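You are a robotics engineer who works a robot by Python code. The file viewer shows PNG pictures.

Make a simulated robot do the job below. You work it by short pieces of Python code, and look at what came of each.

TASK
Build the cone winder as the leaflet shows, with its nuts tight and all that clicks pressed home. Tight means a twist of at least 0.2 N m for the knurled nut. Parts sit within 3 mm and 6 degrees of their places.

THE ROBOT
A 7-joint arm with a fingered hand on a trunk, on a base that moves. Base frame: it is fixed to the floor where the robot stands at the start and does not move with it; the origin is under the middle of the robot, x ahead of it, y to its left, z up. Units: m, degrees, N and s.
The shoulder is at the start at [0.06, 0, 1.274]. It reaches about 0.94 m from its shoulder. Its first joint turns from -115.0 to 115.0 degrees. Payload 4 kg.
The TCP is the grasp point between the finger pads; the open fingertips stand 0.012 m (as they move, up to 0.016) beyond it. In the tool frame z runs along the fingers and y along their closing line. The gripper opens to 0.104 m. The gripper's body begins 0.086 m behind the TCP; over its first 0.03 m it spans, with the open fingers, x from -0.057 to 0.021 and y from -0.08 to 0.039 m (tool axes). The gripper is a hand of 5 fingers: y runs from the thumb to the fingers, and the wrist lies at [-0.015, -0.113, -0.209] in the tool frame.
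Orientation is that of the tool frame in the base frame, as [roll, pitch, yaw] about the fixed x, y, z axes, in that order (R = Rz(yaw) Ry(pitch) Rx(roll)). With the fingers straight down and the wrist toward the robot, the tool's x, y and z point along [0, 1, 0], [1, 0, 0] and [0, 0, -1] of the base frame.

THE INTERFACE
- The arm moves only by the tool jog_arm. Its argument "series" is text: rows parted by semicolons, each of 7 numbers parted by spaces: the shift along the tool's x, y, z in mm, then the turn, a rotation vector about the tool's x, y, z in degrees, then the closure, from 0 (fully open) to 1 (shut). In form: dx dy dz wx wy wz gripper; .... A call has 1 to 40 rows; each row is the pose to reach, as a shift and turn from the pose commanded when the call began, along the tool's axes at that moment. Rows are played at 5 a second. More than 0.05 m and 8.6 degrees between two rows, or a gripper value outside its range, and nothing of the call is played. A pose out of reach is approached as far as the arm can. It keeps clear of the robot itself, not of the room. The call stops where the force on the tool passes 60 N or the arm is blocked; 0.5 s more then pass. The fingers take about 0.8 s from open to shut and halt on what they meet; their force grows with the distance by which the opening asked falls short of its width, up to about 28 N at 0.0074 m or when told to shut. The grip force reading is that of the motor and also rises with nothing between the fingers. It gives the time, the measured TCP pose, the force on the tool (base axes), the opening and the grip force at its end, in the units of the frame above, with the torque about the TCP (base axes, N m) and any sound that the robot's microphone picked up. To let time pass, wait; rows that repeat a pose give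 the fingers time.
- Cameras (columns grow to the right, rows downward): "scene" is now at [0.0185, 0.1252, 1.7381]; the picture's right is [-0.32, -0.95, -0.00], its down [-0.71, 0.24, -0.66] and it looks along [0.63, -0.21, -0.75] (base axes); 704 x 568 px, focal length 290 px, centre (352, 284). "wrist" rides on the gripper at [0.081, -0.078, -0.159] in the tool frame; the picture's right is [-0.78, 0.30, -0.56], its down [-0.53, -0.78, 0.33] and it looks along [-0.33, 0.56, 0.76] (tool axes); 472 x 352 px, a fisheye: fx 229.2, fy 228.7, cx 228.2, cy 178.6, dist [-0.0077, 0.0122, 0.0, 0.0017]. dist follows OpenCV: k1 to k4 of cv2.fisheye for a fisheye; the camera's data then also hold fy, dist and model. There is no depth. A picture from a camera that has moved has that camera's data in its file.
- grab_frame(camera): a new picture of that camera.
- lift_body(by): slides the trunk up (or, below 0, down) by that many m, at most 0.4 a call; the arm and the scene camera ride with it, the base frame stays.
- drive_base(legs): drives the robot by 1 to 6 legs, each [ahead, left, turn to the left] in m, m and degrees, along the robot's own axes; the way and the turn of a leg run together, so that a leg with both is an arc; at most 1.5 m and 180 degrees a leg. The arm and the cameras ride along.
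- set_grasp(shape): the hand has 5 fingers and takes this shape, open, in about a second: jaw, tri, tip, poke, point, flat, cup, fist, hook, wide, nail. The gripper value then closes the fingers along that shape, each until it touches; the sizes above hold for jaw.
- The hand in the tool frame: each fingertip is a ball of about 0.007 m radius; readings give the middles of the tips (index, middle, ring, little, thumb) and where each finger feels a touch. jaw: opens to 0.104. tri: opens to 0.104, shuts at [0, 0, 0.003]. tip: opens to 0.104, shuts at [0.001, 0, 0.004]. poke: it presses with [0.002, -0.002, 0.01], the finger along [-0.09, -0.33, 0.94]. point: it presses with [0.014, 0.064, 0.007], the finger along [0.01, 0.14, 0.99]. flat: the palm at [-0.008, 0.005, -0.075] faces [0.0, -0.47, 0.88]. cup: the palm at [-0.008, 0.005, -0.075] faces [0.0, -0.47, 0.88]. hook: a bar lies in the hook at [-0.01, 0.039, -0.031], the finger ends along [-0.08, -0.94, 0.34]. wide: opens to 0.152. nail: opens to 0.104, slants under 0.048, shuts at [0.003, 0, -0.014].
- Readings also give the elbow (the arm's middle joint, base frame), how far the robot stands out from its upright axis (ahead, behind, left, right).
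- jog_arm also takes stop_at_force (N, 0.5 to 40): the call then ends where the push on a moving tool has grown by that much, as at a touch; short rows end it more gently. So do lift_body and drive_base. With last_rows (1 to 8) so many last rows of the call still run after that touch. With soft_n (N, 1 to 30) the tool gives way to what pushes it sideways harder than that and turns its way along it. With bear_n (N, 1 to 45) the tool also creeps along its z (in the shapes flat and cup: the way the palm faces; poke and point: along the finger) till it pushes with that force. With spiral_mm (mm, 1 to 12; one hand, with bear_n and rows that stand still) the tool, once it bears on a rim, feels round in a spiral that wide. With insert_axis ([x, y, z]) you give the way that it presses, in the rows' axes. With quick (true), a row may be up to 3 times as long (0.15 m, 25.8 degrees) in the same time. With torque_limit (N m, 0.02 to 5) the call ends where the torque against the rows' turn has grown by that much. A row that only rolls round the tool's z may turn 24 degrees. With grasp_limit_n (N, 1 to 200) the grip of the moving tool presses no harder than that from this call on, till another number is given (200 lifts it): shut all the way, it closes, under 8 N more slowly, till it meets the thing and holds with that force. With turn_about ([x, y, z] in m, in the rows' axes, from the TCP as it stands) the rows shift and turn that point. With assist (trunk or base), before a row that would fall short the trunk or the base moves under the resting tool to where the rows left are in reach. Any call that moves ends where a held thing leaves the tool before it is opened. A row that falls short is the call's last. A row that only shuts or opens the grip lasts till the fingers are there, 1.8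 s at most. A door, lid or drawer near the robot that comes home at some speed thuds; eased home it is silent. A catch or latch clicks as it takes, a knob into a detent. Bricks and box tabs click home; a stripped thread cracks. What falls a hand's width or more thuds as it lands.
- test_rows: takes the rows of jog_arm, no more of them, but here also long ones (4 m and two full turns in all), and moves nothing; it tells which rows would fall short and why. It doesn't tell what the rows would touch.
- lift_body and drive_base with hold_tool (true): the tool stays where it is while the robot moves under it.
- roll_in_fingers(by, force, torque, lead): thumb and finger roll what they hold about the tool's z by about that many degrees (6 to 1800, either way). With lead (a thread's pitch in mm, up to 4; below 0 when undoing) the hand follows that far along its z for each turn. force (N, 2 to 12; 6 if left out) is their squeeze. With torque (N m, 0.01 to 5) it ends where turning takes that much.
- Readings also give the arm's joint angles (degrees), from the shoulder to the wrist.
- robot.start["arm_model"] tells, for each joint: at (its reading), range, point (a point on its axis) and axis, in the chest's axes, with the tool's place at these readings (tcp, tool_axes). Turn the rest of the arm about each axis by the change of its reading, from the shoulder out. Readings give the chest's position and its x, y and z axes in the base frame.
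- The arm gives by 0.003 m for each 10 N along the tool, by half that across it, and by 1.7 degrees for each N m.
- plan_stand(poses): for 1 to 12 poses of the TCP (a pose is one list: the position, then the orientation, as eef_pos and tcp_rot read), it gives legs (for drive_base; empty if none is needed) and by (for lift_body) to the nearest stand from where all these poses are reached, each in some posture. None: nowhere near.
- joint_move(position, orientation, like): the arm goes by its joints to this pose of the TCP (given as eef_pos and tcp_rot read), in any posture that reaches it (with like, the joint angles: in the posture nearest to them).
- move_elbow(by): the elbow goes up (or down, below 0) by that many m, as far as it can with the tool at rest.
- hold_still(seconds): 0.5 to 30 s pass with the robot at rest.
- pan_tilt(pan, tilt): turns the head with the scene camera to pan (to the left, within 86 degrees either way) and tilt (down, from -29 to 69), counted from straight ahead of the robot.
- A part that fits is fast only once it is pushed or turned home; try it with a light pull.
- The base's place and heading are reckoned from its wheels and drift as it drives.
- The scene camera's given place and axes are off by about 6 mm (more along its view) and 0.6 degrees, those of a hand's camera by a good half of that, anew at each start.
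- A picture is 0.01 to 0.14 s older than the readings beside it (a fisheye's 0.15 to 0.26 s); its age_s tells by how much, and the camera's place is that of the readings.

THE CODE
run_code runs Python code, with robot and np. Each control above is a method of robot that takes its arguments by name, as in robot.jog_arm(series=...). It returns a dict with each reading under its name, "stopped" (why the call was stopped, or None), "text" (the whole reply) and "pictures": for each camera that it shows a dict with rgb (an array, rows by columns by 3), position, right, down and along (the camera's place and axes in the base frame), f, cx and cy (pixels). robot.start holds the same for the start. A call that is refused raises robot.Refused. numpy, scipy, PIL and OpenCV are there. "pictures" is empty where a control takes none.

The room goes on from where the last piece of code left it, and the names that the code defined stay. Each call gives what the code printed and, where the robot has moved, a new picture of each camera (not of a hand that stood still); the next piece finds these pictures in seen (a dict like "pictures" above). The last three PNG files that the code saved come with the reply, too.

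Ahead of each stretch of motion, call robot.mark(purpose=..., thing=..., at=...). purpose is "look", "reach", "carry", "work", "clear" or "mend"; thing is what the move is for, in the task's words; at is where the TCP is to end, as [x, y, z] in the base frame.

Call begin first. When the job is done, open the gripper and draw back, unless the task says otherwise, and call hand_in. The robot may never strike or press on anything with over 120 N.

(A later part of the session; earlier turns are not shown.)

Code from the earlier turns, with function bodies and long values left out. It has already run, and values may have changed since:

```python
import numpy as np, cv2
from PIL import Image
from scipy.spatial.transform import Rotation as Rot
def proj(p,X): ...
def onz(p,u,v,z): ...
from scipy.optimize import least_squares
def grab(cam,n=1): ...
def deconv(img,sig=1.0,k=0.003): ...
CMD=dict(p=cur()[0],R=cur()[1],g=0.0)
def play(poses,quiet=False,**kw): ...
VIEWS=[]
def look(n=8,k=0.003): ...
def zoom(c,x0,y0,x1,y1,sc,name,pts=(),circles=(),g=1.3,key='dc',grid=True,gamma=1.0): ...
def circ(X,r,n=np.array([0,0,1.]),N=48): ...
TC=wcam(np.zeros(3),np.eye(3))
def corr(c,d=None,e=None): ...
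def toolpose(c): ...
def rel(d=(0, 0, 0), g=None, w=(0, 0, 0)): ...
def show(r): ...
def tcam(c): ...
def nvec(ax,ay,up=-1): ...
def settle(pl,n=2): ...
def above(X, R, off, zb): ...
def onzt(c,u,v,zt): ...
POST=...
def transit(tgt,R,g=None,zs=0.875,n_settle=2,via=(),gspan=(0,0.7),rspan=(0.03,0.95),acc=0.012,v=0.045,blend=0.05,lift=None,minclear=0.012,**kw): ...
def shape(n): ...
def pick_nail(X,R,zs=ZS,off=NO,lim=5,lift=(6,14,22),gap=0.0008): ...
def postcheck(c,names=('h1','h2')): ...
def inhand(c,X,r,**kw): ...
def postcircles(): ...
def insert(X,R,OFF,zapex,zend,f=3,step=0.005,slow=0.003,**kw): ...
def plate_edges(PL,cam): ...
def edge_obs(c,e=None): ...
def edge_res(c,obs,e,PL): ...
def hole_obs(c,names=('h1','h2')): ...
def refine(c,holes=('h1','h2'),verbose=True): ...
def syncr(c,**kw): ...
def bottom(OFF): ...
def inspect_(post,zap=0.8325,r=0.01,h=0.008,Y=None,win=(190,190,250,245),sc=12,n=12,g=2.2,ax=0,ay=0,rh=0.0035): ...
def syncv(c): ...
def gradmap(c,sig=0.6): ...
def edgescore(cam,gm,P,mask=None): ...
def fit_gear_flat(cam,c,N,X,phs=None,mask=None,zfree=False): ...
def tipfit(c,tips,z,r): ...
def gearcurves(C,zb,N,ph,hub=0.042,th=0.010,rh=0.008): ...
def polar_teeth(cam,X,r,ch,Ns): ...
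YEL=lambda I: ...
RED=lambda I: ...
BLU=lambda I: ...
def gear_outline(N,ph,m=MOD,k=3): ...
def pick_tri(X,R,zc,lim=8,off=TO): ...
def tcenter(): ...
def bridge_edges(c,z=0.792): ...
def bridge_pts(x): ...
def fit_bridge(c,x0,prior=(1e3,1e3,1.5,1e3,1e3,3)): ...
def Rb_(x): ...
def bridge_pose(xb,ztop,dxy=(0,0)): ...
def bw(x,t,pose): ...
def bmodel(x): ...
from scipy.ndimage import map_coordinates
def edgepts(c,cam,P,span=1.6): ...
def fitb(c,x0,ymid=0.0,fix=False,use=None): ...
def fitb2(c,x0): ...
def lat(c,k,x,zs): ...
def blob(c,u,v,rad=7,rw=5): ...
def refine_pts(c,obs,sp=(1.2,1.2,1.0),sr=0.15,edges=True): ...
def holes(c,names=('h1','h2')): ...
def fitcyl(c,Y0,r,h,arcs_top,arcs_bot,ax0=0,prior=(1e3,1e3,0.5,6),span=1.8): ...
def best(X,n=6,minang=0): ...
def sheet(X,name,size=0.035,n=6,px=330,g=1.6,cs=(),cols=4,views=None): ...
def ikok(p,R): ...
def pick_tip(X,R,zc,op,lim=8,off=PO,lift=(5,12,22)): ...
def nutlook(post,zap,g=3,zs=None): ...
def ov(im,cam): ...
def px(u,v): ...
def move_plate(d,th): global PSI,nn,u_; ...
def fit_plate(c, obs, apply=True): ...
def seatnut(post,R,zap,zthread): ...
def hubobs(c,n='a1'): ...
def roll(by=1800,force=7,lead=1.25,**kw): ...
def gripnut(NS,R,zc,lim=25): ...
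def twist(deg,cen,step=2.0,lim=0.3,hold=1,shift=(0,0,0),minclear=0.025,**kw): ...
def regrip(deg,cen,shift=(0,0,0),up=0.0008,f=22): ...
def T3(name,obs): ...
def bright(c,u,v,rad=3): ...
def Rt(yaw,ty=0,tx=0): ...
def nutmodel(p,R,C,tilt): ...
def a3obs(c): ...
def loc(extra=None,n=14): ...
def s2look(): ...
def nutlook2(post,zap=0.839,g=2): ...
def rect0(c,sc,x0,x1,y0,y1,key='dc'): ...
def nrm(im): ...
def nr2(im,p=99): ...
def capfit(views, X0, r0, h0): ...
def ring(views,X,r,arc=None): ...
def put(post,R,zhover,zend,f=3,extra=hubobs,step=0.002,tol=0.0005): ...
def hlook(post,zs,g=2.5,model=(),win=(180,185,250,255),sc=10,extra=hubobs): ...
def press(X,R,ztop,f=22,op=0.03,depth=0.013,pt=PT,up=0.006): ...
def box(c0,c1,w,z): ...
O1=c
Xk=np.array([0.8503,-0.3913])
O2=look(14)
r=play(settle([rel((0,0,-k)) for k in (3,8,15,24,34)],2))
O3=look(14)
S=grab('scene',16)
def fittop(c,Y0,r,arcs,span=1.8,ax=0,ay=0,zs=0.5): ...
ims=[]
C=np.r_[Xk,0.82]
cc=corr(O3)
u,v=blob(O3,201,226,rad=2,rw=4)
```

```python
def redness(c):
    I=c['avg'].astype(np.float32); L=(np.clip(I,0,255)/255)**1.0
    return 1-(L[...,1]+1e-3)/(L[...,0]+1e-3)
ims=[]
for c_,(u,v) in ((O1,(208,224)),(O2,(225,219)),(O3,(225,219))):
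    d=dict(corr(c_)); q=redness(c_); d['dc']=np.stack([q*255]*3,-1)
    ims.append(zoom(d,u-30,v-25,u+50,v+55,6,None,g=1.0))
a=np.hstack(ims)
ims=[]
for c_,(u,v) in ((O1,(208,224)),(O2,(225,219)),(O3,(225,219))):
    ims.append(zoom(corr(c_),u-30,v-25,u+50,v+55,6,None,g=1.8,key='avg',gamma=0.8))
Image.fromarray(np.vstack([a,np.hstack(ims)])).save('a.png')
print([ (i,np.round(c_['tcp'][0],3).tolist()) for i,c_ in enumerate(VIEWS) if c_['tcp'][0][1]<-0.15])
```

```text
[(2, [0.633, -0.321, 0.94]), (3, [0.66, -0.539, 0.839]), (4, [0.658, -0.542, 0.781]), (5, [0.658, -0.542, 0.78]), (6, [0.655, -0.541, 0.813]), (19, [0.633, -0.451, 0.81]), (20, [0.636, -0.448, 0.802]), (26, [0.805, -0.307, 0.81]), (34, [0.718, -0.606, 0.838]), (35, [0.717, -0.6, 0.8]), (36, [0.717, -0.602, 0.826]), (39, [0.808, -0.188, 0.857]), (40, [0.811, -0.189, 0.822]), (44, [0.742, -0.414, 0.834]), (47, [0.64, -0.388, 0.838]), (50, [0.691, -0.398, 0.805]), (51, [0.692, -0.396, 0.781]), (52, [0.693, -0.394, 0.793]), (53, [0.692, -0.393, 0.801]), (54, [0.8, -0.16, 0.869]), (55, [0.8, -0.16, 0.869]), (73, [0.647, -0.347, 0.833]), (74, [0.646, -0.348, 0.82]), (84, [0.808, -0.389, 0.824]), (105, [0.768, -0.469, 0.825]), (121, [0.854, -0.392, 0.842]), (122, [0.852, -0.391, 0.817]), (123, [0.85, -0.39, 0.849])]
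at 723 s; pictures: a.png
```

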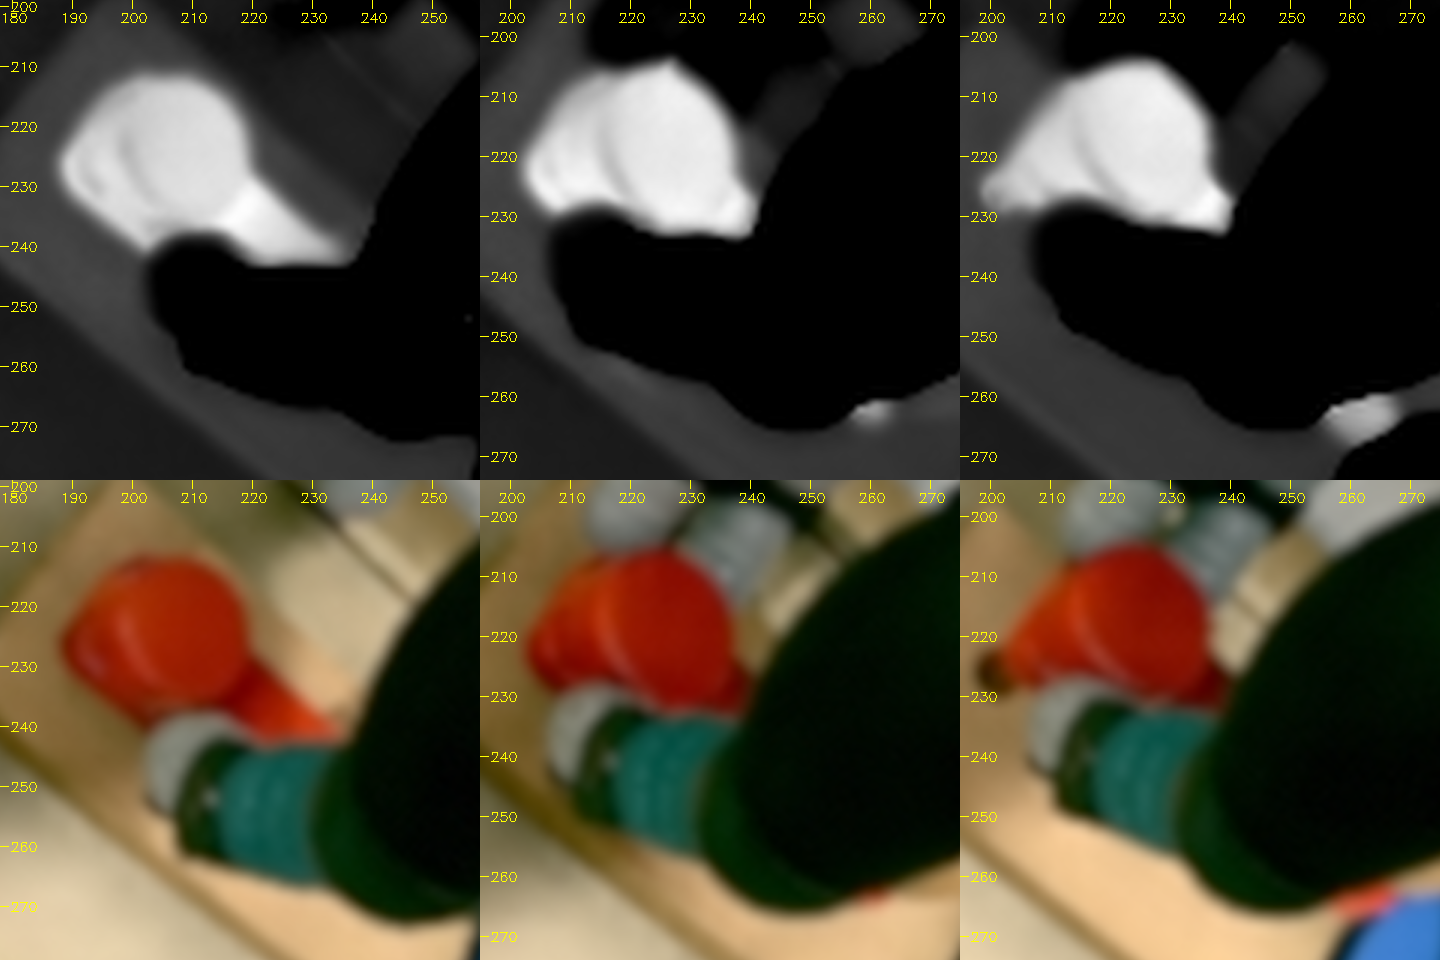

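```python
def crankparts(P):  # model in own frame: origin = bar bottom under the boss, x toward the handle, z up (mm)
    t=np.linspace(0,2*np.pi,48,endpoint=False); cy=lambda x,r,z:np.stack([x+r*np.cos(t),r*np.sin(t),z+0*t],1)
    boss=np.vstack([cy(0,P['rb'],P['H']),cy(0,P['rb'],P['hb'])])
    bar=np.array([[x,y,z] for x in(-P['x0'],P['x1']) for y in(-P['w'],P['w']) for z in(0,P['t'])],float)
    han=np.vstack([cy(P['xh'],P['rh'],P['t']),cy(P['xh'],P['rh'],P['Hh'])])
    stub=np.vstack([cy(0,3.4,0),cy(0,3.4,-P['ls'])])
    return [boss,bar,han,stub]
KP=dict(rb=12,H=18,hb=6,x0=11,x1=66,w=11,t=6,xh=55,rh=9.5,Hh=37,ls=10)
def place(parts,o,R): return [o+p@R.T*1e-3 for p in parts]
def hulls(cam,parts):
    from scipy.spatial import ConvexHull
    out=[]
    for p in parts:
        uv=proj(cam,p); h=ConvexHull(uv); out.append(p[h.vertices])
    return out
Rw=Rot.from_euler('z',-94,degrees=True).as_matrix(); ow=np.array([0.8500,-0.3905,0.8025])
ims=[]
for i in (26,39,44,84,105,121):
    cc=corr(VIEWS[i]); u,v=proj(cc,ow+[0,-0.025,0.012])
    ims.append(zoom(cc,u-48,v-40,u+48,v+40,5,None,g=1.8,gamma=0.8,circles=hulls(cc,place(crankparts(KP)[:3],ow,Rw))))
Image.fromarray(np.vstack([np.hstack([i_[:399,:479] for i_ in ims[:3]]),np.hstack([i_[:399,:479] for i_ in ims[3:]])])).save('a.png')
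```

```text
at 723 s; pictures: a.png
```

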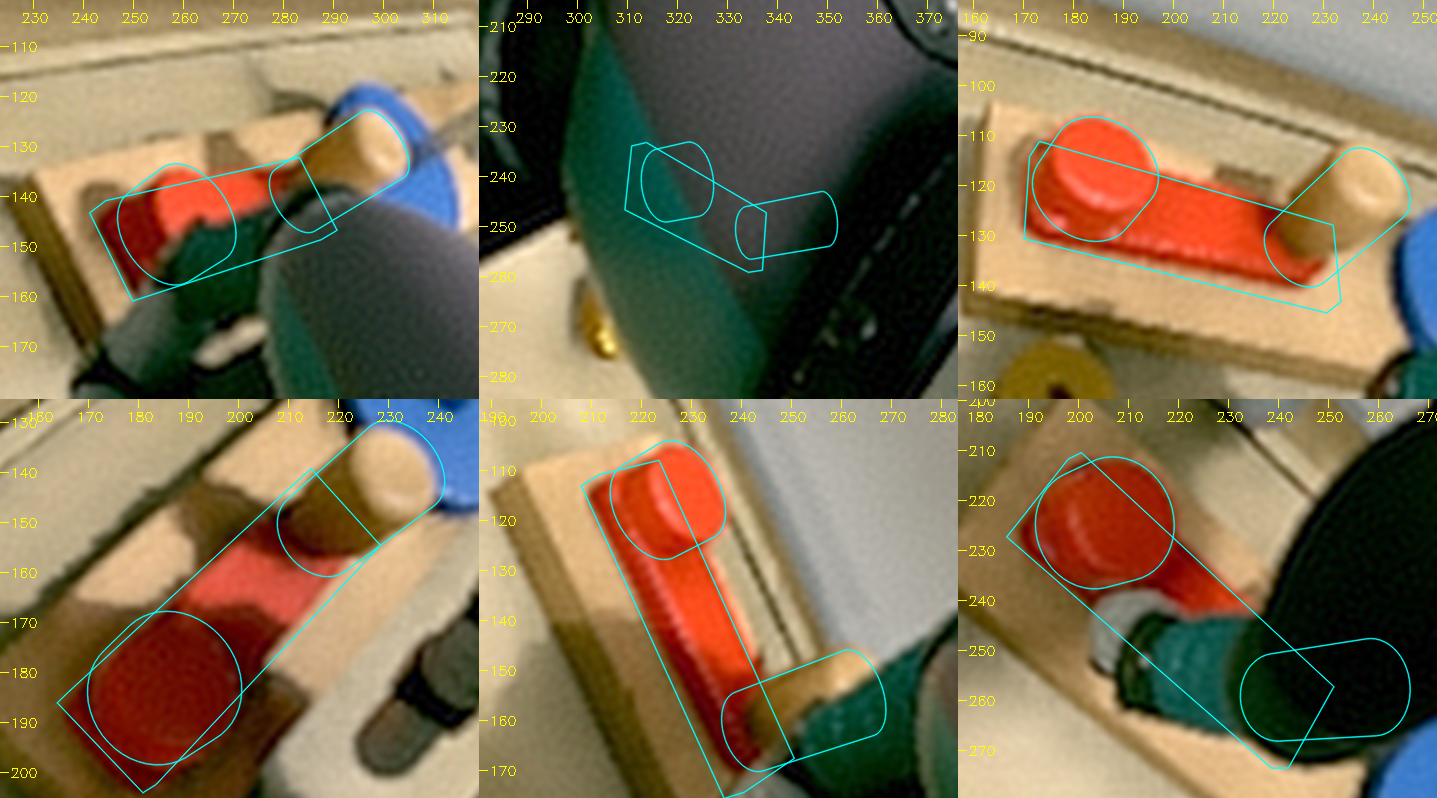

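```python
from scipy.spatial import ConvexHull
def contourpts(c,box,lev=0.56,q=None):
    q=redness(c) if q is None else q; x0,y0,x1,y1=[int(a) for a in box]; k=4
    sub=cv2.resize(q[y0:y1,x0:x1],None,fx=k,fy=k,interpolation=cv2.INTER_CUBIC)
    cs,_=cv2.findContours((sub>lev).astype(np.uint8),cv2.RETR_LIST,cv2.CHAIN_APPROX_NONE)
    P=np.vstack([c_[::3,0] for c_ in cs if len(c_)>20]).astype(float); P=(P+0.5)/k-0.5+[x0,y0]
    gy,gx=np.gradient(cv2.GaussianBlur(q,(0,0),0.7)); g=np.stack([map_coordinates(gx,P[:,::-1].T,order=1),map_coordinates(gy,P[:,::-1].T,order=1)],1); n=-g/(np.linalg.norm(g,axis=1)[:,None]+1e-9)
    P=P+n*0.12
    qo=map_coordinates(q,(P+3*n)[:,::-1].T,order=1); qi=map_coordinates(q,(P-2.5*n)[:,::-1].T,order=1)
    return P,qo,qi
def sdist(cam,parts,P):
    D=[]
    for p in parts:
        uv=proj(cam,p); h=ConvexHull(uv); D.append((P@h.equations[:,:2].T+h.equations[:,2]).max(1))
    return np.min(D,0)
def dens(parts):  # add points along the bar's edges for the fisheye
    return parts
data=[]
for i in (44,84,105,121):
    cc=corr(VIEWS[i]); u,v=proj(cc,ow+[0,-0.025,0.012]); P,qo,qi=contourpts(VIEWS[i],(u-48,v-40,u+48,v+40))
    pr=place(crankparts(KP),ow,Rw); m=(qo>0.1)&(qo<0.42)&(qi>0.68)&(sdist(cc,pr[2:3],P)>3.0)&(np.abs(sdist(cc,pr[:2],P))<5); data.append((i,P[m]))
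def unpack(x):
    K=dict(KP); K.update(rb=x[0],H=x[1],x0=x[2],x1=x[3],w=x[4],t=x[5],hb=x[5]); return K,np.array([x[6],x[7],802.5])*1e-3,Rot.from_euler('z',x[8],degrees=True).as_matrix()
x0=np.r_[12,18,11,63,10.5,6,850,-390.5,-93,np.zeros(12)]
def res(x):
    K,o,R=unpack(x); out=[]
    for j,(i,P) in enumerate(data):
        e=np.r_[x[9+3*j:12+3*j],0,0,0]; out.append(sdist(corr(VIEWS[i],None,e),place(crankparts(K)[:2],o,R),P)/0.5)
    return np.r_[np.concatenate(out),x[9:]/0.7,(x[:6]-x0[:6])/np.array([1,2,2,4,2,1.5])]
o=least_squares(res,x0,loss='cauchy',diff_step=None,x_scale=1.0); print(o.x.round(2),[len(P) for i,P in data]); KF,owf,Rwf=unpack(o.x)
ims=[]
for j,(i,P) in enumerate(data):
    cc=corr(VIEWS[i],None,np.r_[o.x[9+3*j:12+3*j],0,0,0]); u,v=proj(cc,ow+[0,-0.025,0.012])
    im=zoom(cc,u-48,v-40,u+48,v+40,7,None,g=1.8,gamma=0.8,circles=hulls(cc,place(crankparts(KF)[:3],owf,Rwf)))
    for p in P: cv2.circle(im,(int((p[0]-u+48)*7),int((p[1]-v+40)*7)),1,(255,255,255),-1)
    ims.append(im[:559,:671])
Image.fromarray(np.vstack([np.hstack(ims[:2]),np.hstack(ims[2:])])).save('a.png')
```

```text
[  11.79   17.72   10.8    50.6     9.92    7.08  849.79 -391.36  -91.31   -2.91    0.04    3.35    0.18   -4.04   -0.36   -0.14    0.32    0.13
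    3.75   -2.34   -7.57] [150, 117, 151, 101]
at 723 s; pictures: a.png
```

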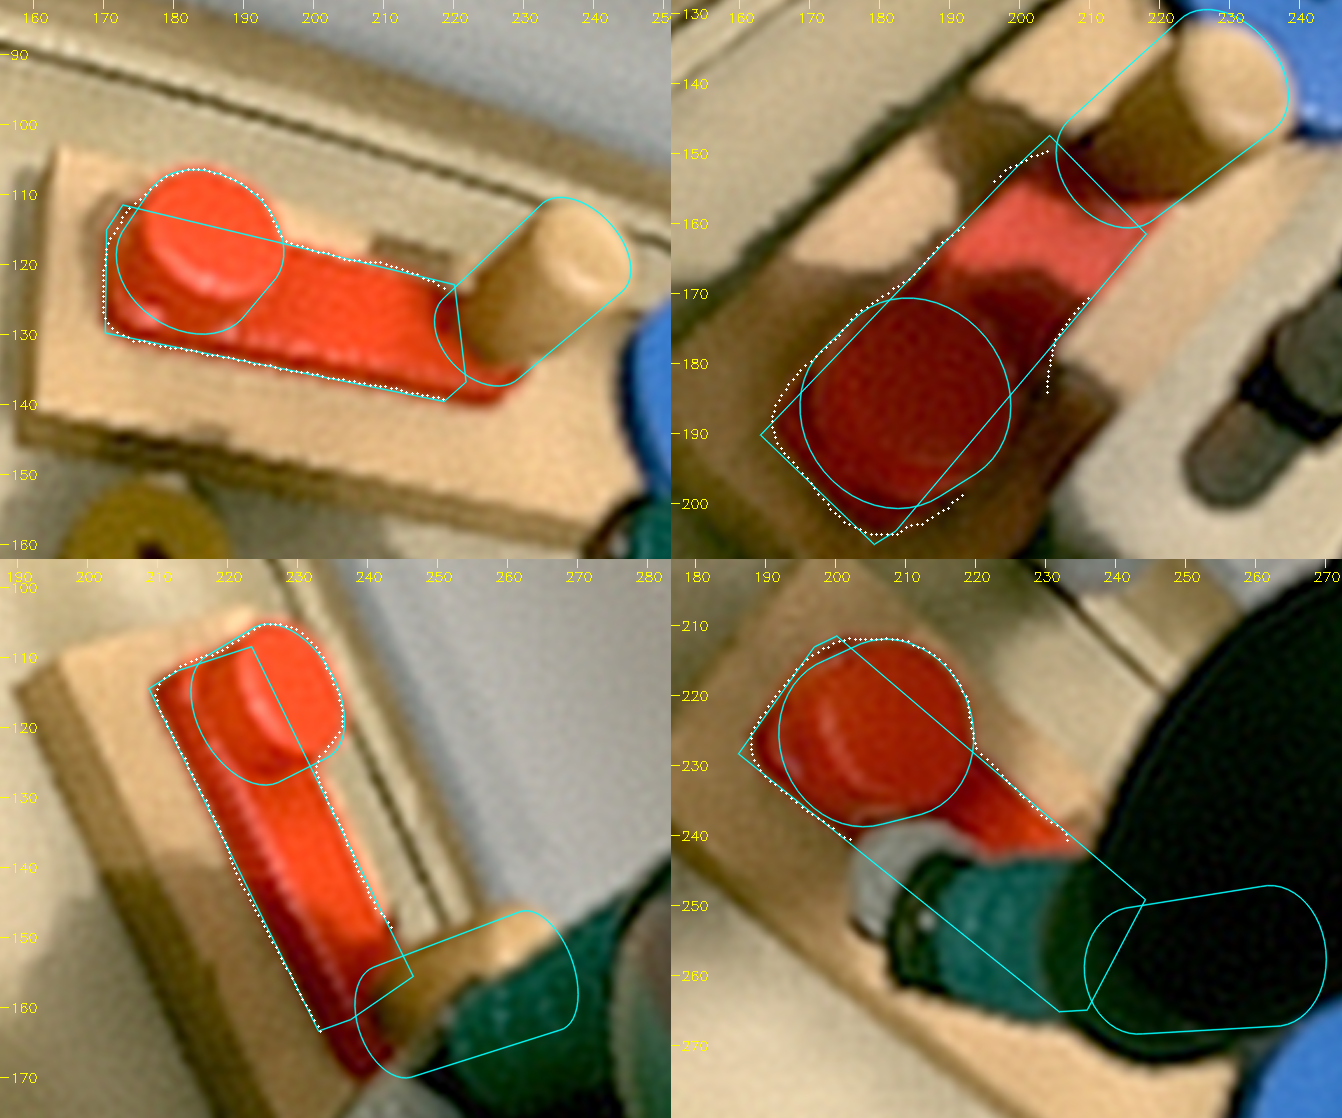

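```python
def rob(r,s=1.0): return np.sign(r)*s*np.sqrt(np.log1p((r/s)**2))
def crankparts(P):
    t=np.linspace(0,2*np.pi,48,endpoint=False); cy=lambda x,r,z:np.stack([x+r*np.cos(t),r*np.sin(t),z+0*t],1); e=1.0
    boss=np.vstack([cy(0,P['rb']-0.7,P['H']),cy(0,P['rb'],P['H']-0.7),cy(0,P['rb'],P['hb'])])
    bar=[]
    for k in range(3):
        d=np.full(3,e); d[k]=0
        bar+=[[x,y,z] for x in(-P['x0']+d[0],P['x1']-d[0]) for y in(-P['w']+d[1],P['w']-d[1]) for z in(d[2],P['t']-d[2])]
    han=np.vstack([cy(P['xh'],P['rh'],P['t']),cy(P['xh'],P['rh'],P['Hh'])]); stub=np.vstack([cy(0,3.4,0),cy(0,3.4,-P['ls'])])
    return [boss,np.array(bar,float),han,stub]
data=[]
for i in (44,84,105,121):
    cc=corr(VIEWS[i]); u,v=proj(cc,ow+[0,-0.025,0.012]); P,qo,qi=contourpts(VIEWS[i],(u-48,v-40,u+48,v+40))
    pr=place(crankparts(KP),ow,Rw); m=(qo>0.1)&(qo<0.5)&(qi>0.68)&(sdist(cc,pr[2:3],P)>3.0)&(np.abs(sdist(cc,pr[:2],P))<5)
    if i==44: m|=(P[:,0]>220)&(P[:,0]<229)&(P[:,1]>136.5)&(P[:,1]<143)
    if i==105: m|=(P[:,0]>232)&(P[:,0]<240.5)&(P[:,1]>164)&(P[:,1]<173)
    data.append((i,P[m]))
def unpack(x):
    K=dict(KP); K.update(rb=x[0],H=x[1],x0=x[2],x1=x[3],w=x[4],t=x[5],hb=x[5]); return K,np.array([x[6],x[7],x[21]])*1e-3,Rot.from_euler('z',x[8],degrees=True).as_matrix()
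x0=np.r_[12,18,11,62,10.5,6,850,-390.5,-92,np.zeros(12),802.5]
def res(x):
    K,o,R=unpack(x); out=[]
    for j,(i,P) in enumerate(data):
        e=np.r_[x[9+3*j:12+3*j],0,0,0]; out.append(rob(sdist(corr(VIEWS[i],None,e),place(crankparts(K)[:2],o,R),P)/0.5)*0.4)
    return np.r_[np.concatenate(out),x[9:21]/0.8,(x[:6]-x0[:6])/np.array([1,2,2,4,2,1.5]),(x[21]-802.5)/1.5]
o=least_squares(res,x0); print(o.x.round(2)); KF,owf,Rwf=unpack(o.x)
ims=[]
for j,(i,P) in enumerate(data):
    cc=corr(VIEWS[i],None,np.r_[o.x[9+3*j:12+3*j],0,0,0]); u,v=proj(cc,ow+[0,-0.025,0.012])
    im=zoom(cc,u-48,v-40,u+48,v+40,7,None,g=1.8,gamma=0.8,circles=hulls(cc,place(crankparts(KF)[:3],owf,Rwf)))
    for p in P: cv2.circle(im,(int((p[0]-u+48)*7),int((p[1]-v+40)*7)),1,(255,255,255),-1)
    ims.append(im[:559,:671])
Image.fromarray(np.vstack([np.hstack(ims[:2]),np.hstack(ims[2:])])).save('a.png')
p2,R2=toolpose(O2); ot=R2.T@(owf-p2); Rt0=R2.T@Rwf; print('expected in tool',ot*1e3)
def inhand(c,ot,Rt0,excl=(),zs=0.7,plot=True):
    cam=tcam(c); P,qo,qi=contourpts(c,(190,195,275,275)); pr=place(crankparts(KF),ot,Rt0)
    m=(qo>0.1)&(qo<0.5)&(qi>0.6)&(np.abs(sdist(cam,pr[:2],P))<5)
    for (u,v,r_) in excl: m&=np.hypot(P[:,0]-u,P[:,1]-v)>r_
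    P=P[m]; P2,qo,qi=contourpts(c,(190,195,275,275),0.45); m=(P2[:,0]>217)&(P2[:,1]<219)&(P2[:,1]>200)&(P2[:,0]<241)&(qi>0.7); P=np.vstack([P,P2[m]])
    P3,qo,qi=contourpts(c,(250,255,275,275),0.45); P=np.vstack([P,P3[P3[:,1]>263.5]])
    C0=np.array([0,0,0.0035])
    def pose(x):
        Rr=Rot.from_rotvec(np.radians(x[3:])).as_matrix(); return C0+Rr@(ot-C0)+x[:3]*1e-3,Rr@Rt0
    f=lambda x:np.r_[rob(sdist(cam,place(crankparts(KF)[:2],*pose(x)),P)/0.5)*0.4,x[:2]/3,x[2]/zs,x[3:]/8]
    o=least_squares(f,np.zeros(6)); oo,RR=pose(o.x); cov=np.linalg.inv(o.jac.T@o.jac)
    print('fit',o.x.round(2),'sd',np.sqrt(np.diag(cov)).round(2),'bar bottom',(oo*1e3).round(1),'axis',RR[:,2].round(3),'dir',RR[:,0].round(3),'tip',((oo-RR[:,2]*0.01)*1e3).round(1))
    im=zoom(cam,190,195,275,275,8,None,g=1.8,gamma=0.8,circles=hulls(cam,place(crankparts(KF),oo,RR)))
    for p in P: cv2.circle(im,(int((p[0]-190)*8),int((p[1]-195)*8)),1,(255,255,255),-1)
    return oo,RR,im
a=inhand(O2,ot,Rt0); b=inhand(O3,ot,Rt0,[(200,226,5)]); Image.fromarray(np.hstack([a[2],b[2]])).save('b.png')
```

```text
[  12.55   18.02   11.54   60.09   10.28    7.62  849.48 -390.61  -90.52   -0.67   -0.11    0.03    0.65   -1.59    0.62   -0.05    0.96   -0.09
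    0.07    0.74   -0.42  802.02]
expected in tool [ 0.2222 -1.5692 14.2166]
fit [-0.95 -0.44 -0.17 -0.13  0.7  -0.71] sd [0.41 0.46 0.67 3.45 2.05 2.18] bar bottom [-0.6 -2.  14.1] axis [-0.006 -0.001 -1.   ] dir [-0.985 -0.174  0.006] tip [-0.6 -2.  24.1]
fit [-0.3  -0.43 -0.02  4.36 -8.63  1.62] sd [0.43 0.49 0.67 4.94 2.22 0.82] bar bottom [-1.6 -2.8 14. ] axis [ 0.155  0.079 -0.985] dir [-0.964 -0.207 -0.168] tip [-3.2 -3.6 23.8]
at 723 s; pictures: a.png, b.png
```

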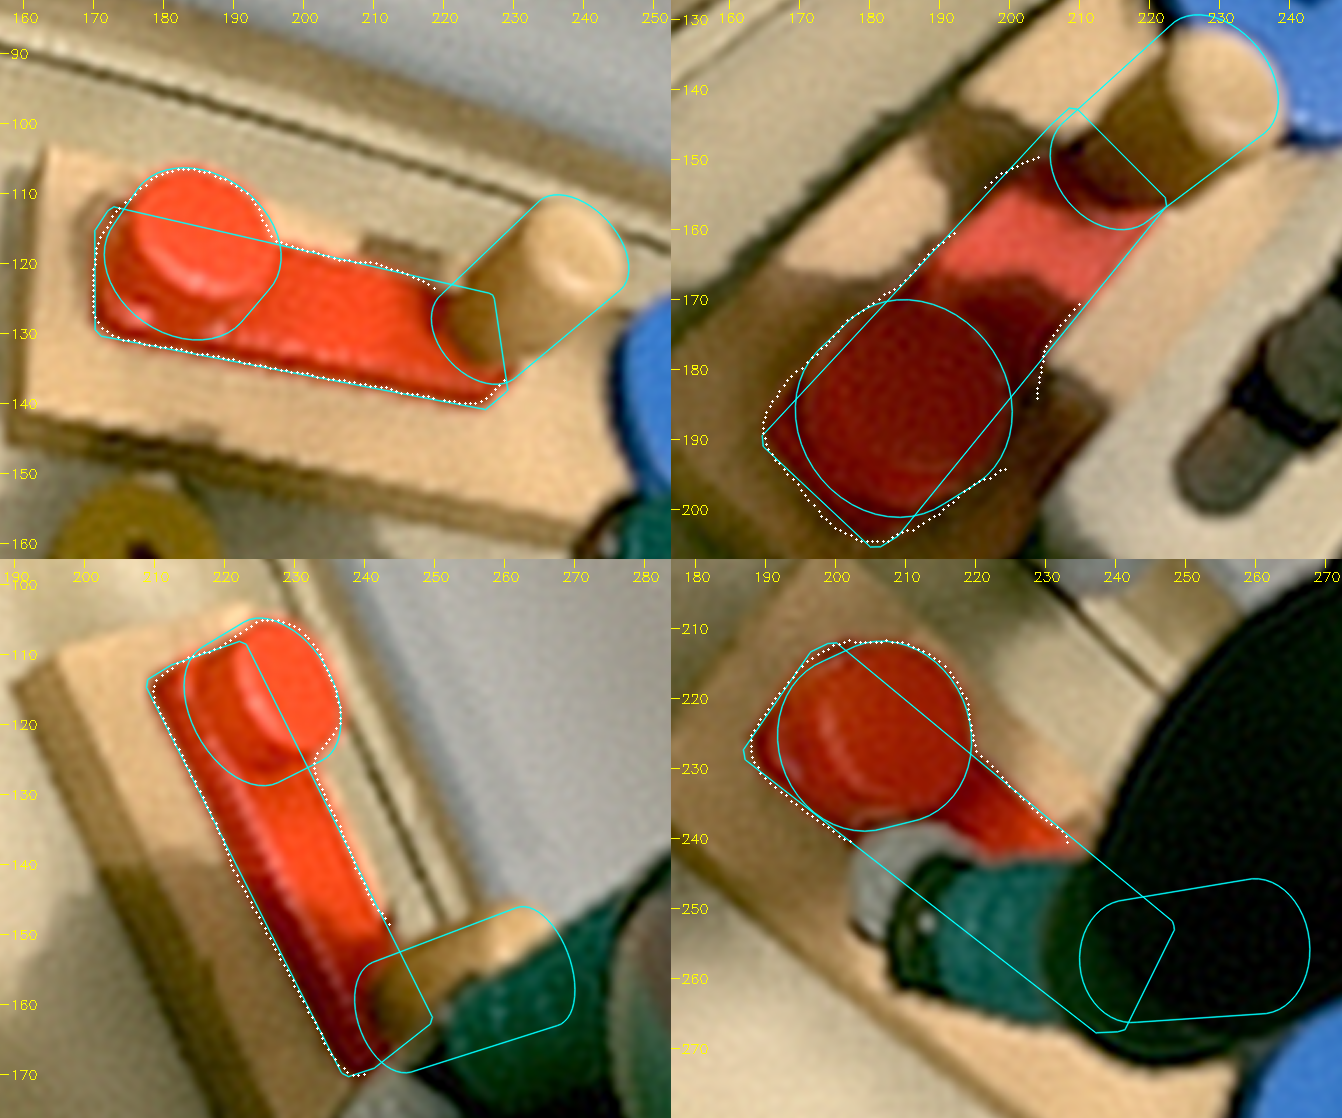

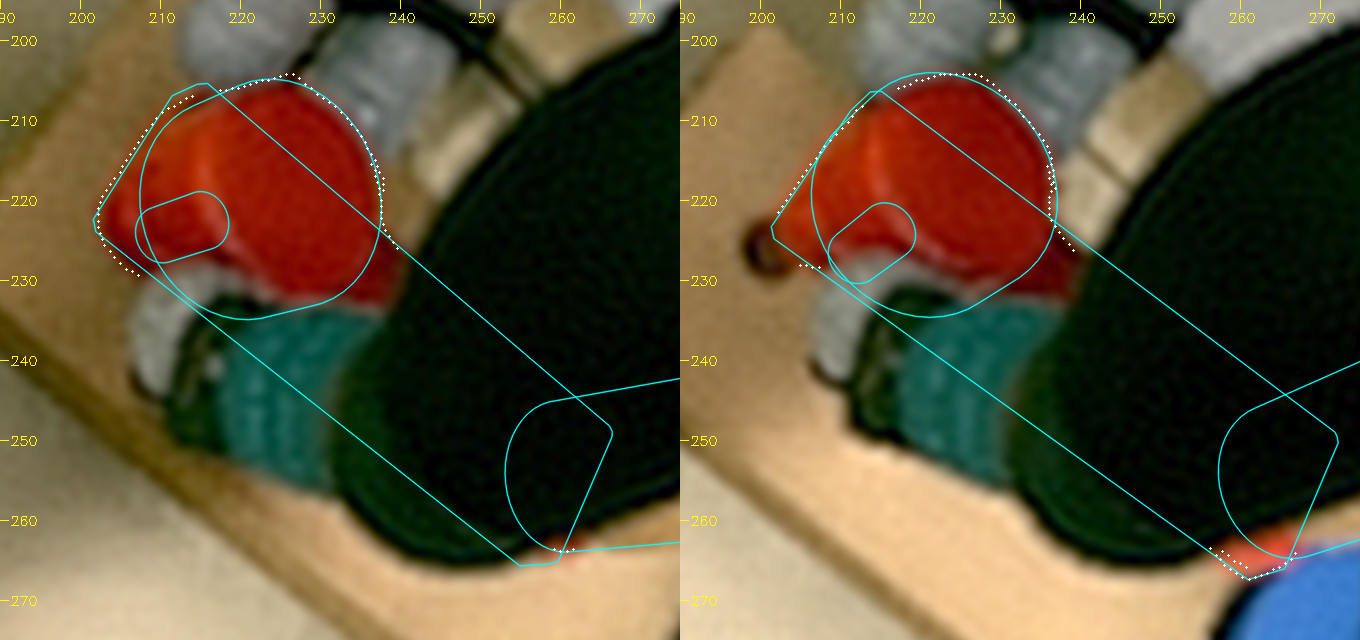

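```python
oo,RR,_=b
p3,R3=toolpose(O3)
S=grab('scene',24); S['dc']=deconv(S['avg'],0.55,0.02)
print(blob(S,369,270,rad=2,rw=2), proj(S,np.array([0.8498,-0.3900,0.802])), proj(S,np.array([0.756,-0.5243,0.8595])), blob(S,412,266,rad=2,rw=1.5))
Sc=dict(S); u,v=blob(S,369,270,rad=2,rw=2); du=np.array([u,v])-proj(S,np.array([0.8498,-0.3900,0.802])); Sc['cx']=S['cx']+du[0]; Sc['cy']=S['cy']+du[1]
ims=[zoom(Sc,360,245,392,275,15,None,g=1.4,gamma=0.7,circles=hulls(Sc,place(crankparts(KF),p3+R3@o_,R3@R_)) if o_ is not None else ()) for o_,R_ in ((None,None),(oo,RR),(a[0],a[1]))]
Image.fromarray(np.hstack(ims)).save('a.png')
Image.fromarray(np.vstack([zoom(tcam(c_),250,245,320,280,16,None,g=1.5,gamma=0.9) for c_ in (O2,O3)])).save('b.png')
```

```text
(np.float64(369.15845730689017), np.float64(270.04613104342724)) [369.484  273.0221] [413.2369 269.4654] (np.float64(409.09790558077464), np.float64(268.3639538374088))
at 723 s; pictures: a.png, b.png
```

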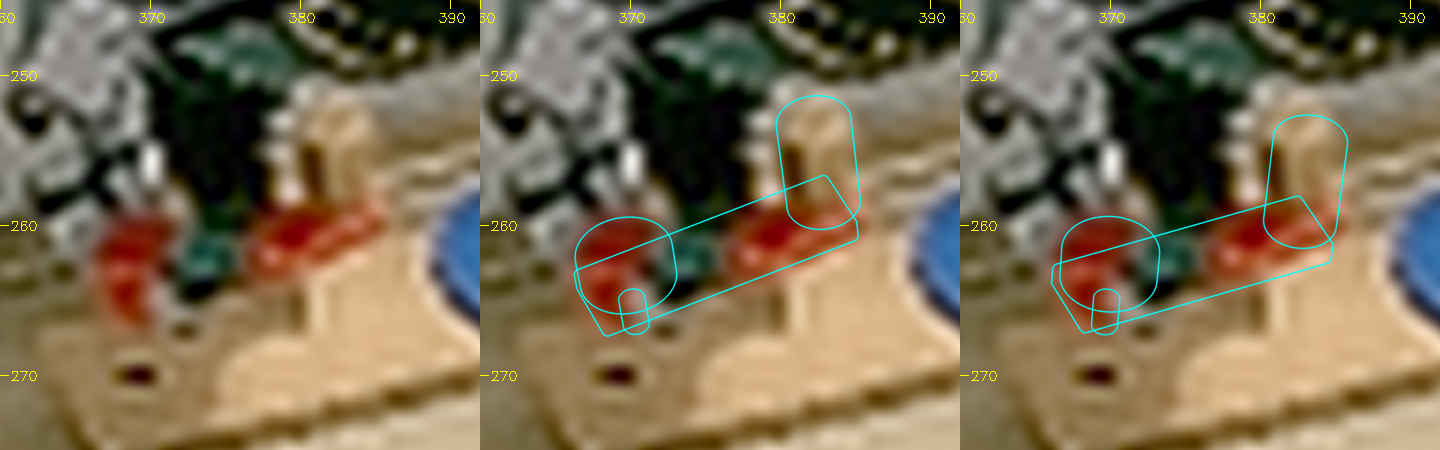

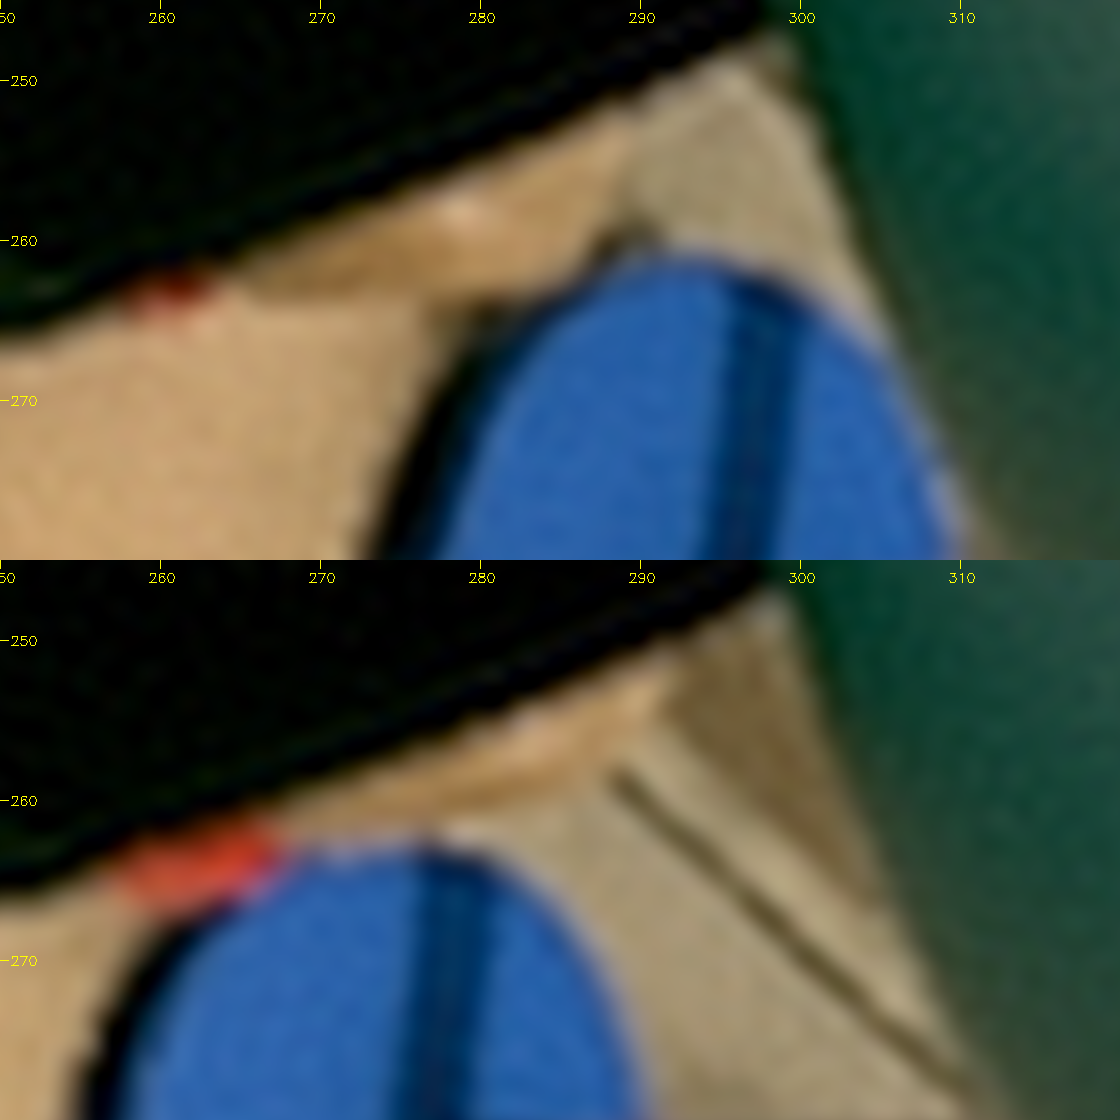

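```python
HP={44:[(223,121.3),(228,116.5),(233,111.8),(238,110.6),(243,113.2),(245.8,118.5),(244.5,124),(240,128),(234,132.6)],
    84:[(210,144.5),(216,139),(222,133.6),(228,131.5),(234,134),(238.3,141),(237,146.5),(230,151),(224,155)]}
HP2=np.array([(269,264.3),(274,264.2),(284,263.3),(287.5,260),(289.5,254.5)]); HP3=np.array([(271,262.8),(277,261.4),(283,260),(288,257.6),(291.6,253.3)])
def silpts(c,excl=()):
    cam=tcam(c); P,qo,qi=contourpts(c,(190,195,245,245)); pr=place(crankparts(KF),ot,Rt0)
    m=(qo>0.1)&(qo<0.5)&(qi>0.6)&(np.abs(sdist(cam,pr[:2],P))<5)
    for (u,v,r_) in excl: m&=np.hypot(P[:,0]-u,P[:,1]-v)>r_
    P=P[m]; P2,qo,qi=contourpts(c,(190,195,275,275),0.45); m=(P2[:,0]>217)&(P2[:,1]<219)&(P2[:,1]>200)&(P2[:,0]<241)&(qi>0.7)
    return np.vstack([P,P2[m]])
SP2=silpts(O2); SP3=silpts(O3,[(200,226,5)])
FC2=np.array([(258.5,264.6),(261,264.8),(263,263.5)]); FC3=np.array([(257.5,265),(260,267.2),(264,266.8),(267,264.3)])
SCP=np.array([(377.5,264.2),(381,262.6),(385,260.6),(385.8,259.3),(366.4,261),(368,267)]); SCH=np.array([(380.1,257),(380,253.5),(382.2,251.7),(384.6,253.5),(384.7,257)])
C0=np.array([0,0,0.0035])
def unpack(x):
    K=dict(KP); K.update(rb=x[0],H=x[1],x0=x[2],x1=x[3],w=x[4],t=x[5],hb=x[5],xh=x[22],rh=x[23],Hh=x[24]); return K,np.array([x[6],x[7],x[21]])*1e-3,Rot.from_euler('z',x[8],degrees=True).as_matrix()
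def pose(y,ot,Rt0):
    Rr=Rot.from_rotvec(np.radians(y[3:])).as_matrix(); return C0+Rr@(ot-C0)+y[:3]*1e-3,Rr@Rt0
x0=np.r_[12.3,18,11,60,10.3,7,849.5,-390.6,-91,np.zeros(12),802.3,53,9,37,np.zeros(12),0,0]
def res(x,ret=False):
    K,o,R=unpack(x); out=[]; pt=crankparts(K)
    for j,(i,P) in enumerate(data):
        cam=corr(VIEWS[i],None,np.r_[x[9+3*j:12+3*j],0,0,0]); pr=place(pt,o,R); out.append(rob(sdist(cam,pr[:2],P)/0.5)*0.3)
        if i in HP: out.append(sdist(cam,pr[2:3],np.array(HP[i]))/0.6)
    ot_=R2.T@(o-p2); R0=R2.T@R; A=pose(x[25:31],ot_,R0); B=pose(x[31:37],*A)
    for ps,c_,SP,FC,H_ in ((A,O2,SP2,FC2,HP2),(B,O3,SP3,FC3,HP3)):
        pr=place(pt,*ps); cam=tcam(c_); out+=[rob(sdist(cam,pr[:2],SP)/0.5)*0.4,sdist(cam,pr[1:2],FC)/0.6,sdist(cam,pr[2:3],H_)/0.5]
    pr=place(pt,p3+R3@B[0],R3@B[1]); out+=[sdist(Sc,pr[:2],SCP+x[37:39])/0.35,sdist(Sc,pr[2:3],SCH+x[37:39])/0.35]
    if ret: return K,A,B,out[-8:]
    return np.r_[np.concatenate(out),x[9:21]/0.8,(x[:6]-x0[:6])/np.array([1,2,2,4,2,1.5]),(x[21]-802.5)/1.5,x[25:28]/1.0,x[28:31]/np.array([1.5,1,2]),x[31:34]/np.array([2,2,1]),x[34:37]/12,x[37:39]/0.5]
o=least_squares(res,x0); print(o.x.round(2)); KF,A_,B_,rs=res(o.x,True); print([r_.round(1) for r_ in rs if len(r_)<8])
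cov=np.linalg.inv(o.jac.T@o.jac); print('sd',np.sqrt(np.diag(cov))[25:37].round(2))
for oo,RR in (A_,B_): print('bar bottom',(oo*1e3).round(1),'axis',RR[:,2].round(3),'dir',RR[:,0].round(3),'tip',((oo-RR[:,2]*0.01)*1e3).round(1))
Image.fromarray(np.hstack([zoom(tcam(c_),190,190,300,280,6.5,None,g=1.8,gamma=0.8,circles=hulls(tcam(c_),place(crankparts(KF),*ps))) for c_,ps in ((O2,A_),(O3,B_))])).save('a.png')
```

```text
[  12.56   18.05   11.76   60.15   10.36    7.68  849.27 -390.8   -91.23   -0.63   -0.12   -0.31    0.52   -1.56    1.16   -0.15    0.57   -0.08
   -0.08    0.61   -0.33  802.32   53.8     8.96   37.62   -0.66   -0.69   -0.62   -0.61   -0.52    1.15    0.42    0.39    0.95    1.75   -9.81
    0.32   -0.1     0.04]
[array([-3.6,  0.3,  2.4]), array([-0.3,  0.3,  0.6,  0.3,  1.3]), array([-0.3,  0.3, -0.4,  0.7]), array([-0.1,  0.3,  0.7, -1.1, -0.9]), array([ 0.7,  0.1, -0.9,  2. ,  0.8,  0.2]), array([ 0.3, -0.7, -0.3,  0.2, -0.6])]
sd [0.55 0.55 0.7  1.2  0.79 0.75 0.57 0.55 0.75 1.94 1.61 1.01]
bar bottom [-0.6 -2.4 13.3] axis [ 0.015 -0.009 -1.   ] dir [-0.976 -0.218 -0.013] tip [-0.8 -2.3 23.3]
bar bottom [-1.9 -2.3 13.9] axis [ 0.185  0.021 -0.982] dir [-0.958 -0.22  -0.185] tip [-3.7 -2.5 23.8]
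at 723 s; pictures: a.png
```

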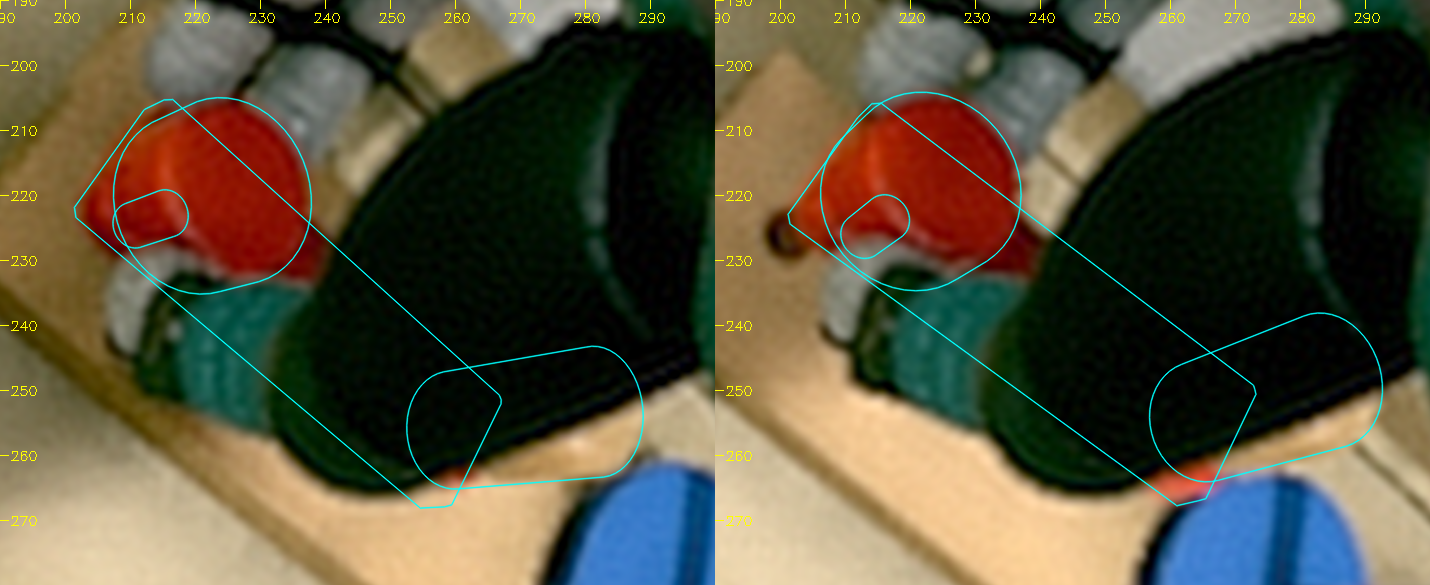

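```python
okt,Rkt=B_
Rcw=Rot.from_euler('z',-98,degrees=True).as_matrix(); Rk2=Rcw@Rkt.T; print(Rk2.round(3))
OFF=okt.copy()   # bar bottom under the boss
tgt=above(POST['a3'],Rk2,OFF,0.8465+0.019); print(tgt)
r=transit(tgt,Rk2,zs=0.90,rspan=(0.05,0.85)); show(r); tcenter()
O4=look(16); cc=refine_pts(O4,holes(O4)+hubobs(O4))
p,R=O4['tp']; print('err',((p+R@OFF-np.r_[POST['a3'],0.8655])*1e3).round(1))
Image.fromarray(np.hstack([zoom(tcam(c_),180,180,300,290,6,None,g=2.0,gamma=0.7,circles=hulls(tcam(c_),place(crankparts(KF),*ps)) if ps else ()) for c_,ps in ((O4,None),(O4,B_))])).save('a.png')
```

```text
[[-0.085  0.996  0.006]
 [ 0.979  0.082  0.186]
 [ 0.185  0.021 -0.982]]
[0.8507 0.0805 0.8796]
rows 15 leaflet clear 0.084 ik err 0.0000 q [-19.  68.   2.  63.  -1.  10.  16.]
{'stopped': None, 'clock': 726.7, 'eef_pos': [0.8506, 0.0837, 0.8766], 'tcp_rot': [178.8, -10.5, 94.9], 'contact_force': [-0.5, -0.2, -0.4], 'torque': [0.0, -0.03, 0.02], 'opening': 0.0147, 'gripper_force': 8.2}
[-19.9, 67.7, 0.9, 62.7, 0.4, 10.0, 15.0]
mean force: [0.36, -0.02, -0.42]
fingertips: [[0.0089, 0.0145, 0.0038], [-0.0092, 0.0139, 0.0038], [-0.025, -0.0041, -0.0661], [-0.0364, -0.0058, -0.0702], [-0.0005, -0.0167, 0.0027]]
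touch: [[0.0071, 0.0109, 0.0074], [-0.0059, 0.0092, 0.0041], -, -, [0.0, -0.0118, 0.0045]]
joint angles: [-19.9, 67.7, 0.9, 62.7, 0.4, 10.0, 15.0]
touch centre [1.9 0.1] 12.0
refine_pts 101 [ 0.95 -0.49  0.87 -0.15  0.23  0.14] [array([ 0. , -0.1]), array([-0.1,  0. ]), array([-0.1, -0.5])] tcp shift [ 0.3 -0.7  0.6]
err [ 0.   2.5 -3. ]
at 727 s; pictures: scene, wrist, a.png
```

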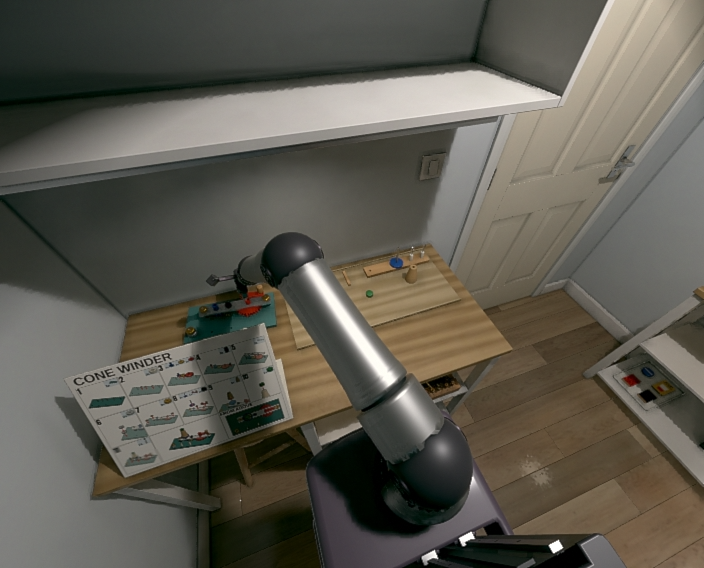

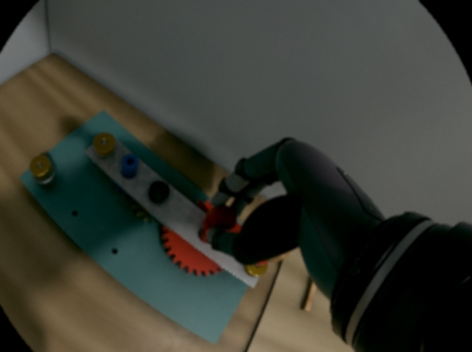

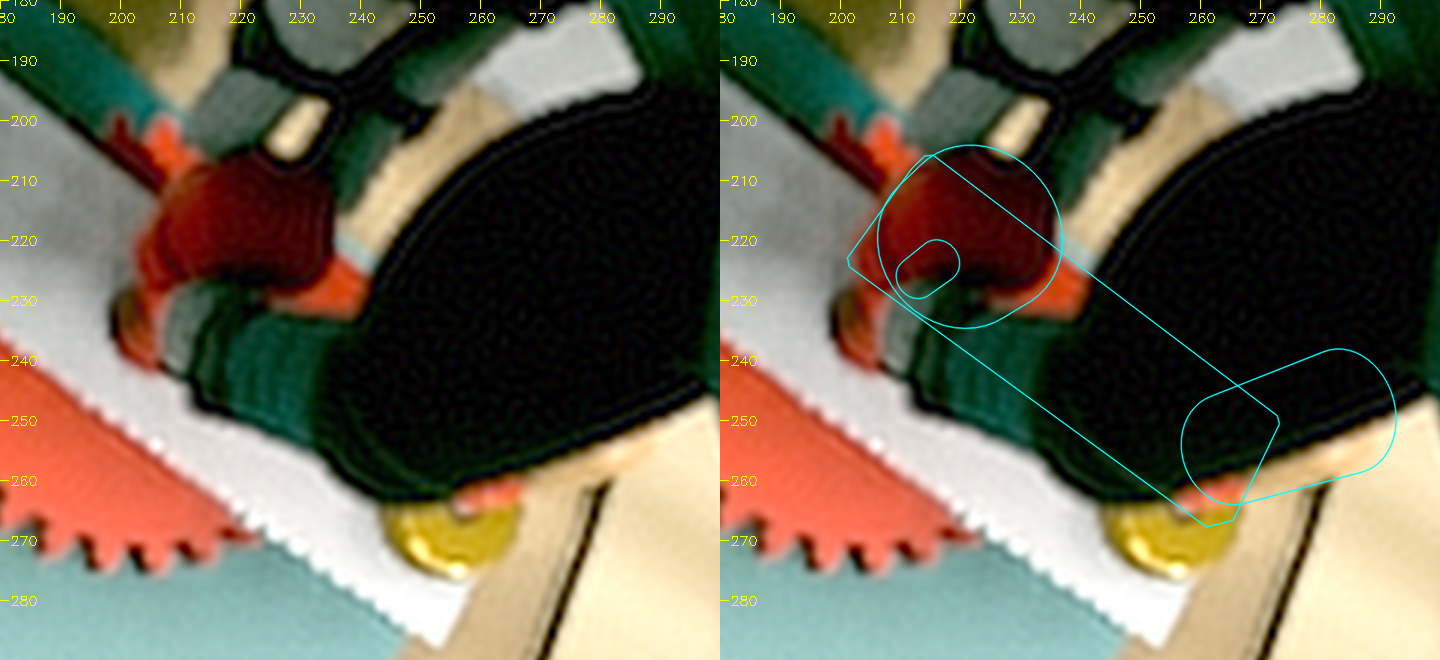

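```python
CMD['p'],CMD['R']=O4['tp'][0].copy(),O4['tp'][1].copy()
r=put('a3',Rk2,0.8625,0.8470,f=3)
O5=hlook('a3',[(0.8465,0.008),(0.827,0.008)],model=hulls(tcam(O4),place(crankparts(KF),*B_)),win=(185,190,265,270),sc=9)
```

```text
refine_pts 105 [ 3.22 -0.6   1.15 -0.11  0.38  0.24] [array([ 0. , -0.1]), array([-0., -0.]), array([-0. , -0.5])] tcp shift [ 2.2 -0.5  0.6]
err [ 1.1 -1.3  1.6]
{'stopped': None, 'clock': 729.8, 'eef_pos': [0.8517, 0.0797, 0.8621], 'tcp_rot': [178.5, -11.0, 95.0], 'contact_force': [0.0, 0.1, 2.3], 'torque': [0.01, -0.04, -0.02], 'opening': 0.0148, 'gripper_force': 8.4}
fingertips: [[0.0089, 0.0145, 0.0038], [-0.0092, 0.0139, 0.0038], [-0.025, -0.0041, -0.0661], [-0.0364, -0.0058, -0.0702], [-0.0005, -0.0167, 0.0027]]
touch: [[0.0067, 0.0113, 0.0066], [-0.0068, 0.01, 0.0044], -, -, [-0.0004, -0.0124, 0.0036]]
joint angles: [-19.1, 69.2, 1.8, 62.6, 0.3, 8.3, 14.4]
bottom 0.8480117875749057
refine_pts 102 [ 0.6  -0.36  1.74 -0.1   0.38  0.14] [array([ 0.1, -0.1]), array([-0.1,  0.2]), array([-0.6, -0.3])] tcp shift [-0.5 -0.4  1.2]
tip err [ -0.2  -0.5 849.7]
at 730 s; pictures: scene, wrist, a.png
```

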